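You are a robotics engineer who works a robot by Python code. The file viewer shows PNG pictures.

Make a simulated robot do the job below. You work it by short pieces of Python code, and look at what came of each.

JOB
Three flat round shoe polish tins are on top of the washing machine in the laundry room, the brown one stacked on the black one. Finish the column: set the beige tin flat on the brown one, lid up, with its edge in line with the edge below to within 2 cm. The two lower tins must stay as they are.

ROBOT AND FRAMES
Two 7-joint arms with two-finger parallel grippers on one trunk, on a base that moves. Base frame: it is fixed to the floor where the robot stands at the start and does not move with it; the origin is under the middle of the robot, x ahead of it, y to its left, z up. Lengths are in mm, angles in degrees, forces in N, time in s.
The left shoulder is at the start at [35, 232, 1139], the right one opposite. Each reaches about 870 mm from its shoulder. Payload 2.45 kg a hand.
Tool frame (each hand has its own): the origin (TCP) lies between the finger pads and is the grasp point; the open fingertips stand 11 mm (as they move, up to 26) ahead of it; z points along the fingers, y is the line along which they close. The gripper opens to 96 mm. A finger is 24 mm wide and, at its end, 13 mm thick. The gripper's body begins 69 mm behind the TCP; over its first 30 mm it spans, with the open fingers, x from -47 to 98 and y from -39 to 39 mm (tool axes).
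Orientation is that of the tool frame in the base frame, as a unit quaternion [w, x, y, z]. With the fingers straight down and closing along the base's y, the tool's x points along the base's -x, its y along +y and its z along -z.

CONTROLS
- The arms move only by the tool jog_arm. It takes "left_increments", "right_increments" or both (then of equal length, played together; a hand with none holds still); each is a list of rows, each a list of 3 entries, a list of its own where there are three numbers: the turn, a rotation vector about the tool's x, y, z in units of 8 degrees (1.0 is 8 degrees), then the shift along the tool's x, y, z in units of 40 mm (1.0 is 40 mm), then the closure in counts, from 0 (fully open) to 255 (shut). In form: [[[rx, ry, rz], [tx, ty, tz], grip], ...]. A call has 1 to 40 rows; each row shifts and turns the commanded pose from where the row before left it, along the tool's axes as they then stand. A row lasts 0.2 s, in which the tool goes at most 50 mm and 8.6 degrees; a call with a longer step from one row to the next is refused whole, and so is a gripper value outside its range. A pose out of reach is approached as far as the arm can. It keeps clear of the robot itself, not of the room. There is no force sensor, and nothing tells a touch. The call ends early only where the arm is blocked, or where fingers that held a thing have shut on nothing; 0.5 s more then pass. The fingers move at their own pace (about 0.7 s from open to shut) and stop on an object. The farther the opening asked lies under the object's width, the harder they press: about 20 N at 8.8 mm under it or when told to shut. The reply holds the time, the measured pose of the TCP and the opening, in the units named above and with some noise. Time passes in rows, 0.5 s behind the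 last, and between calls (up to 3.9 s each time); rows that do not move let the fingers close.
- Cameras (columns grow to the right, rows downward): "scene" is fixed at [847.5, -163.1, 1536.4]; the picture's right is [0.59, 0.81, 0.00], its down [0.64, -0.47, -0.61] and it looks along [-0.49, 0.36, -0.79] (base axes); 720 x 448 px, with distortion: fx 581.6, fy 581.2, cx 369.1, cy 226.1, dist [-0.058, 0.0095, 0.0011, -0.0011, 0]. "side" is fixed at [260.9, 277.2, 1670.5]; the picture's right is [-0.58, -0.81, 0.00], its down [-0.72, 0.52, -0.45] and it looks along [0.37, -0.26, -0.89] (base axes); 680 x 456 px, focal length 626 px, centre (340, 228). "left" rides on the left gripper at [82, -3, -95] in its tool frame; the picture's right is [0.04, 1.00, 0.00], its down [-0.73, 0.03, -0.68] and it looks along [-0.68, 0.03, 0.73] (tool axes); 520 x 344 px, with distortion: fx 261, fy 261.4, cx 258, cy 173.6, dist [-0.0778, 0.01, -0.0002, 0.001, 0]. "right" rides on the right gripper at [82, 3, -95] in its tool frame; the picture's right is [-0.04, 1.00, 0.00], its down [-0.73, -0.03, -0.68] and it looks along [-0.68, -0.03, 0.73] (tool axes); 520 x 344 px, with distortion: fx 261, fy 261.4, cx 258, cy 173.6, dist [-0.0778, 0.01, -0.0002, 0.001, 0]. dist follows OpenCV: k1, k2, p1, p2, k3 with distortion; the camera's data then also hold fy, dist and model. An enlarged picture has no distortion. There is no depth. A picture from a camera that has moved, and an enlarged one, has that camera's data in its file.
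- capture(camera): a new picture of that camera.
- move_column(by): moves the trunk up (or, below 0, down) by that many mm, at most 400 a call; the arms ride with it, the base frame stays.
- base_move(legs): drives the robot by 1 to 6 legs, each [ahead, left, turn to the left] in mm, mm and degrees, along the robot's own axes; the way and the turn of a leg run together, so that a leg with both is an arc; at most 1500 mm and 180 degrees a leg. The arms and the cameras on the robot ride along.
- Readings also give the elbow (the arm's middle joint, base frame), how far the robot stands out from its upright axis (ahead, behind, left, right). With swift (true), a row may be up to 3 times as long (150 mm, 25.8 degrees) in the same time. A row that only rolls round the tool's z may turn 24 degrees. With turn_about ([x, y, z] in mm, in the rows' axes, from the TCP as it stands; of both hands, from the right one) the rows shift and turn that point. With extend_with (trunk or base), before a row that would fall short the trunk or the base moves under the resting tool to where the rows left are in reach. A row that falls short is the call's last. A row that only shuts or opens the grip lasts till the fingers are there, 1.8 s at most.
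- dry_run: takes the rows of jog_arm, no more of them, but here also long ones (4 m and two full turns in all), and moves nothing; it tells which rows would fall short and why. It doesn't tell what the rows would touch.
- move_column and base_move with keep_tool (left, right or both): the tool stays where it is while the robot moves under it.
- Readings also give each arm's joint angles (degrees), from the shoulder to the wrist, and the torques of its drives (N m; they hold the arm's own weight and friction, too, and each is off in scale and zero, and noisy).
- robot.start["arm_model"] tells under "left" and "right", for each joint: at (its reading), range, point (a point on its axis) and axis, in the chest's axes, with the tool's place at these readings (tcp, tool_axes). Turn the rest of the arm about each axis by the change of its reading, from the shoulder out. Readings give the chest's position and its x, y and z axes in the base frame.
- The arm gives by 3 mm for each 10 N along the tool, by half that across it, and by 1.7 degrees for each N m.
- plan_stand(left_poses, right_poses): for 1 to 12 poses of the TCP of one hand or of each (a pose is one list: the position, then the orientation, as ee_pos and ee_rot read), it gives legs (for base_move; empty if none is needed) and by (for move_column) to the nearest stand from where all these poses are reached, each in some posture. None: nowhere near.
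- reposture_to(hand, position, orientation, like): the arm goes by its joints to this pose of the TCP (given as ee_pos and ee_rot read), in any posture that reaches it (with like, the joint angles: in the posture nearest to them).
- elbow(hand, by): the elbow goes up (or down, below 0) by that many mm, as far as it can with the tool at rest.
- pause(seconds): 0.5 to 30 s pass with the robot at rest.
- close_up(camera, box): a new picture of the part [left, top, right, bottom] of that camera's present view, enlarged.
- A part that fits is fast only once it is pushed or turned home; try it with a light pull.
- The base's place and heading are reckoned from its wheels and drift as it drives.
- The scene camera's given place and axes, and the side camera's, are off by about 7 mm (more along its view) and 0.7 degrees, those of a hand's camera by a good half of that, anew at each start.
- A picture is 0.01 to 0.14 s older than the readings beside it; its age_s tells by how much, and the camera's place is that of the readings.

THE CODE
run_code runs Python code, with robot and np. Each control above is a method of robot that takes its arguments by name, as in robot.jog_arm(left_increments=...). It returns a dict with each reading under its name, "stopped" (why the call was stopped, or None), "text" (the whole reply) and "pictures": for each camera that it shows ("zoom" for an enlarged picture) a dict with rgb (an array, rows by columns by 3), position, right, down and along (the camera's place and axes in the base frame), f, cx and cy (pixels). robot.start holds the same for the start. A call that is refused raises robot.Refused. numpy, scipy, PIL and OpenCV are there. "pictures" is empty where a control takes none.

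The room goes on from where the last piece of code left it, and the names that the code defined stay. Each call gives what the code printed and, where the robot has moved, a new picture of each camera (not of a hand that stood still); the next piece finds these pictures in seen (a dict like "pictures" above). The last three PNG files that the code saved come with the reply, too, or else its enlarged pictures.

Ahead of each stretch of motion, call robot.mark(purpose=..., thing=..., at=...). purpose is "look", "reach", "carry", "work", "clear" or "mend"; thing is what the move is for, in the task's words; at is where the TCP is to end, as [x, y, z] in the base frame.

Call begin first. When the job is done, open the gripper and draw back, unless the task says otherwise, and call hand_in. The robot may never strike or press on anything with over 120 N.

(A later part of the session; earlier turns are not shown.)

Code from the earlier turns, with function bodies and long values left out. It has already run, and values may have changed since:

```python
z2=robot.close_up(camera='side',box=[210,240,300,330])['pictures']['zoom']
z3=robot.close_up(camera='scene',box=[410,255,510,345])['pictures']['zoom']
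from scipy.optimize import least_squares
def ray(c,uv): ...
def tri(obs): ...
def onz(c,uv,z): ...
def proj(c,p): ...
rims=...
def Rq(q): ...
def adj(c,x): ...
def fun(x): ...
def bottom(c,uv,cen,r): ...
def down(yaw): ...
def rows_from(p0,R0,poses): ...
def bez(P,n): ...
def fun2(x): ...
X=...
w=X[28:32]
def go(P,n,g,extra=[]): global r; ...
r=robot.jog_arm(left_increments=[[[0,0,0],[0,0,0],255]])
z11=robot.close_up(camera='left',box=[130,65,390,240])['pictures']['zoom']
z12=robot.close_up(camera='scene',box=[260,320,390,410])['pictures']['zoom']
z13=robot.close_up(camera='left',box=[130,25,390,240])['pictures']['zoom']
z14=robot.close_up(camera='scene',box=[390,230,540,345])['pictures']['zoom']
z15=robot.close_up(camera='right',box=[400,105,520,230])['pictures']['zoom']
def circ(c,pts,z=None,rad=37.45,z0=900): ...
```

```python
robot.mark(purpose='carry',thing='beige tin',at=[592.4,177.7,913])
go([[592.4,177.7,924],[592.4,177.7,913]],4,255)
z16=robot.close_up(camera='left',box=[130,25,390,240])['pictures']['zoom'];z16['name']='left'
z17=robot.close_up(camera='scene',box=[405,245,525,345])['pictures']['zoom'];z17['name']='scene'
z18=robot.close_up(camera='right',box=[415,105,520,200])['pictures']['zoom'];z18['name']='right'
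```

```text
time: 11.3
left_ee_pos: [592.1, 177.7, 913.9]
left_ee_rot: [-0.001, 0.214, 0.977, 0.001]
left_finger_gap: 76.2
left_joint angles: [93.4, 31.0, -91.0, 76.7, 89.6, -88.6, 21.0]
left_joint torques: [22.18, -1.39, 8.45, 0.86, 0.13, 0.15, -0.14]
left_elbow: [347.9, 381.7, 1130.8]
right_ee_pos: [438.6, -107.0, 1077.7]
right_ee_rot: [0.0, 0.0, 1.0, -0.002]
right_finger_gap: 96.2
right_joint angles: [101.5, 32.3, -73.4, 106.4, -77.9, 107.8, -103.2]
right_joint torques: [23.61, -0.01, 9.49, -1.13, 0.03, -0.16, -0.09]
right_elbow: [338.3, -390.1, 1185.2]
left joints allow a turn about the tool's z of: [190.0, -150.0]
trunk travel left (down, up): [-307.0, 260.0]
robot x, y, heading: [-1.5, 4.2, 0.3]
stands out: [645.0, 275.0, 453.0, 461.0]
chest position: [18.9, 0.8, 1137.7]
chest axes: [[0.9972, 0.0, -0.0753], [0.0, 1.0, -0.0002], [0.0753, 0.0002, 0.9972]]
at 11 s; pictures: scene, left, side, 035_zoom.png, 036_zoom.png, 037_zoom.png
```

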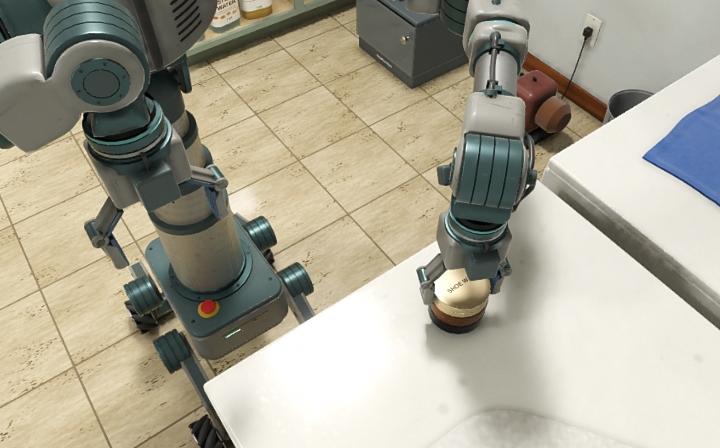

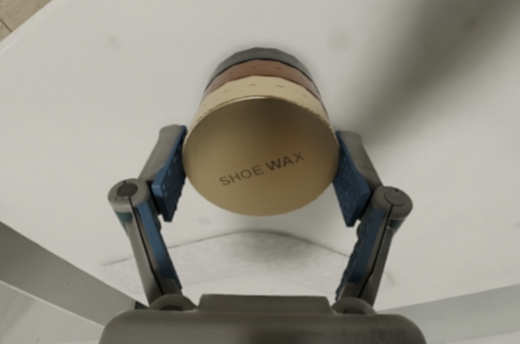

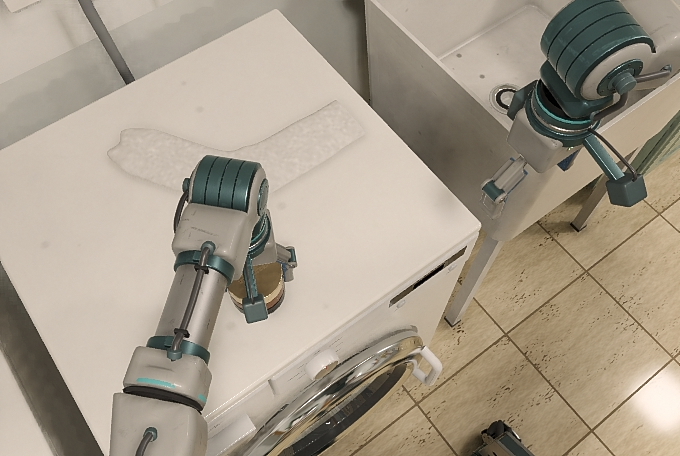

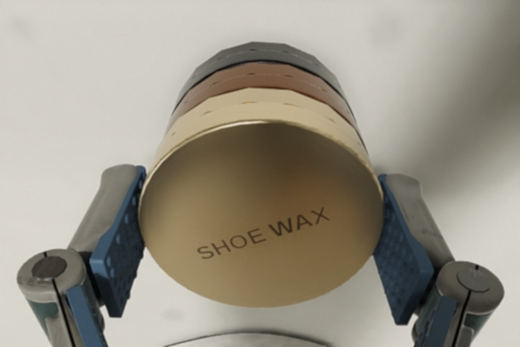

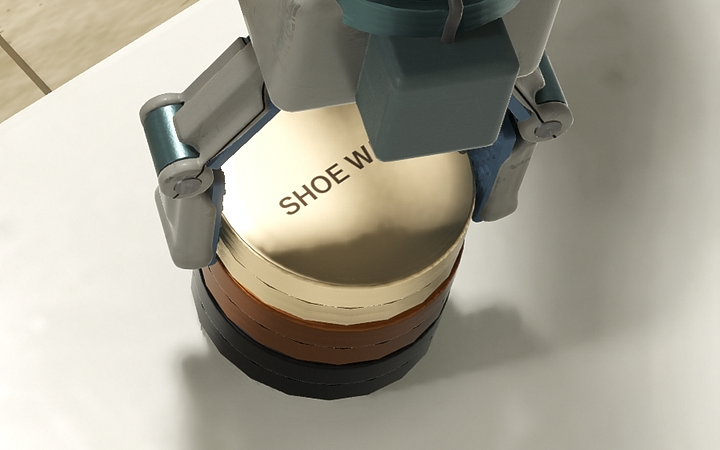

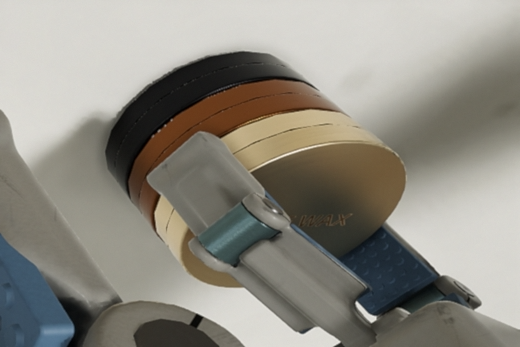

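```python
p0=np.array(r['left_ee_pos']);R0=Rq(r['left_ee_rot'])
end=[555,215,1050]
pts,u=bez([p0,p0+[0,0,70],p0+[0,0,100],end],7)
rows=[[[0,0,0],[0,0,0],0]]+rows_from(p0,R0,[(p,R0,0) for p in pts])
d=robot.dry_run(left_increments=rows)['text'];print(d)
if 'every row' in d:
    robot.mark(purpose='clear',thing='beige tin',at=end)
    r=robot.jog_arm(left_increments=rows);print(r['text'])
    z19=robot.close_up(camera='scene',box=[410,245,510,345])['pictures']['zoom'];z19['name']='scene'
    z20=robot.close_up(camera='right',box=[415,105,520,200])['pictures']['zoom'];z20['name']='right'
    z21=robot.close_up(camera='side',box=[210,240,300,330])['pictures']['zoom'];z21['name']='side'
```

```text
every row is in reach
time: 13.5
left_ee_pos: [554.7, 216.7, 1047.8]
left_ee_rot: [-0.001, 0.214, 0.977, 0.0]
left_finger_gap: 95.6
left_joint angles: [103.1, 38.6, -84.7, 84.9, 96.1, -101.5, 22.5]
left_joint torques: [23.89, -1.4, 9.63, 0.08, 0.09, -0.26, -0.2]
left_elbow: [315.7, 424.3, 1192.6]
right_ee_pos: [440.0, -106.1, 1077.8]
right_ee_rot: [-0.001, 0.0, 1.0, -0.002]
right_finger_gap: 96.2
right_joint angles: [100.7, 32.5, -73.8, 106.5, -78.5, 107.2, -103.4]
right_joint torques: [24.71, -0.31, 9.78, -0.82, 0.04, -0.12, -0.02]
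right_elbow: [338.3, -392.2, 1186.0]
left joints allow a turn about the tool's z of: [190.0, -150.0]
trunk travel left (down, up): [-307.0, 260.0]
robot x, y, heading: [-1.6, 4.2, 0.3]
stands out: [608.0, 275.0, 495.0, 462.0]
chest position: [18.7, 0.4, 1143.1]
chest axes: [[0.9975, -0.0002, -0.0712], [0.0001, 1.0, -0.0006], [0.0712, 0.0006, 0.9975]]
at 13 s; pictures: scene, left, side, 041_zoom.png, 042_zoom.png, 043_zoom.png
```

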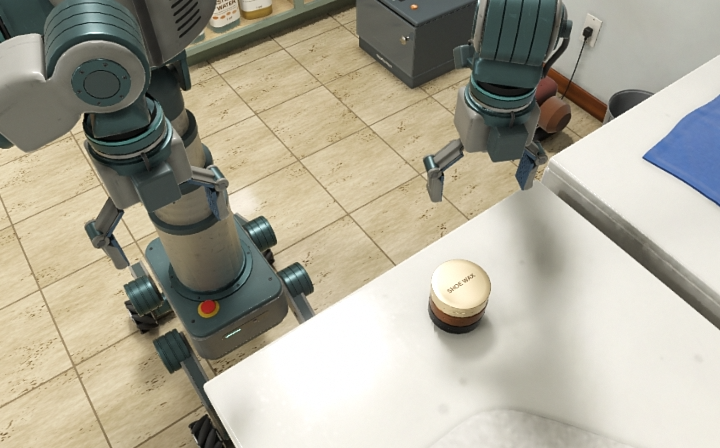

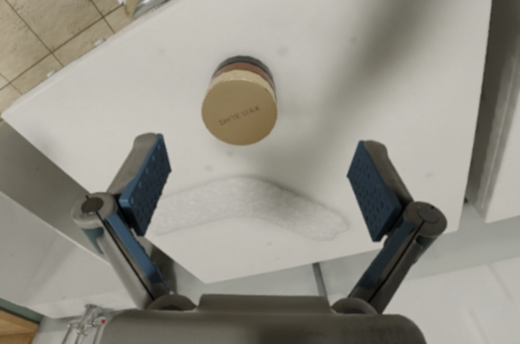

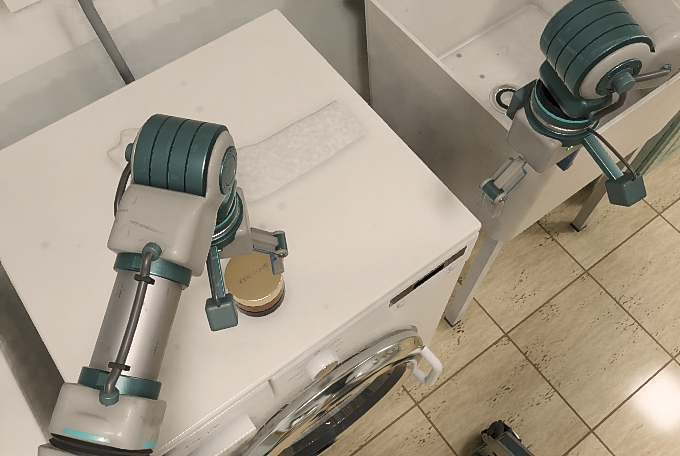

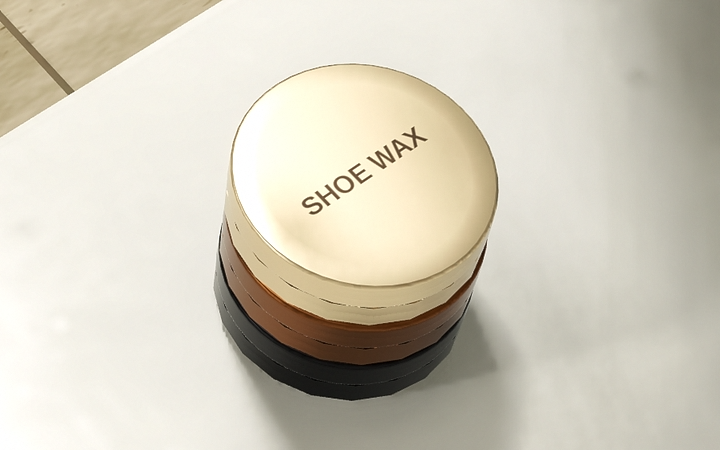

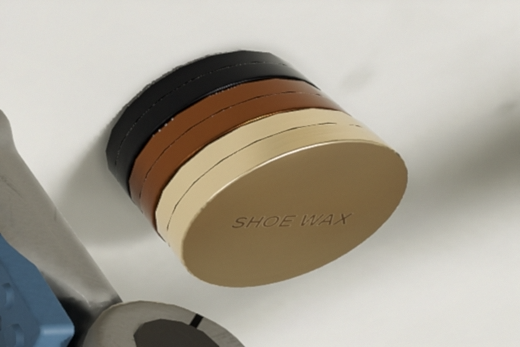

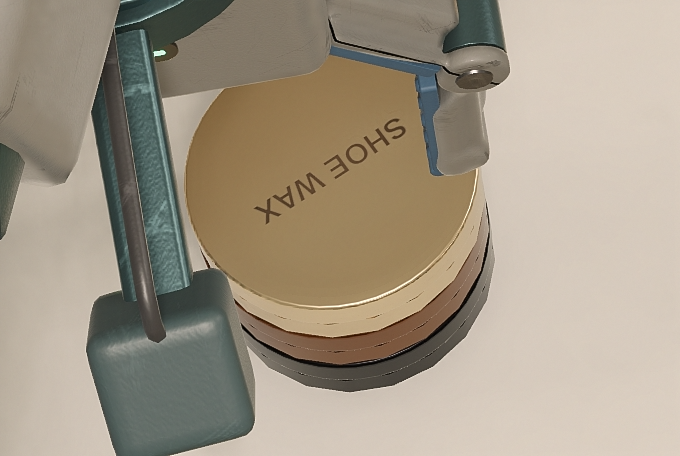

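```python
print('beige scene',circ(z19,[(350,64),(231,160),(498,185),(375,286),(270,89),(450,100),(280,253),(470,250)],z=913))
print('brown scene start',circ(z3,rims['brown'][1][1],z=891.6))
print('beige side',circ(z21,[(185,180),(330,307),(240,282),(430,269),(478,175),(220,92)],z=913))
print('brown side start',circ(z2,rims['brown'][0][1],z=891.6))
print('black corner before/after',onz(adj(z3,X),(351,394),850),onz(adj(z19,X),(352,400),850))
print('brown corner before/after',onz(adj(z3,X),(367,355),871),onz(adj(z19,X),(367,364),871))
```

```text
beige scene (array([592.89, 178.93]), np.float64(0.5))
brown scene start (array([593.83, 179.  ]), np.float64(1.03))
beige side (array([593.05, 178.46]), np.float64(0.55))
brown side start (array([593.81, 178.89]), np.float64(0.62))
black corner before/after [624.82 157.14 850.  ] [624.95 157.07 850.  ]
brown corner before/after [625.56 158.32 871.  ] [625.57 158.59 871.  ]
at 13 s; pictures: none, as the robot has not moved
```

Request:
hand_in()

```text
Handed in.
```

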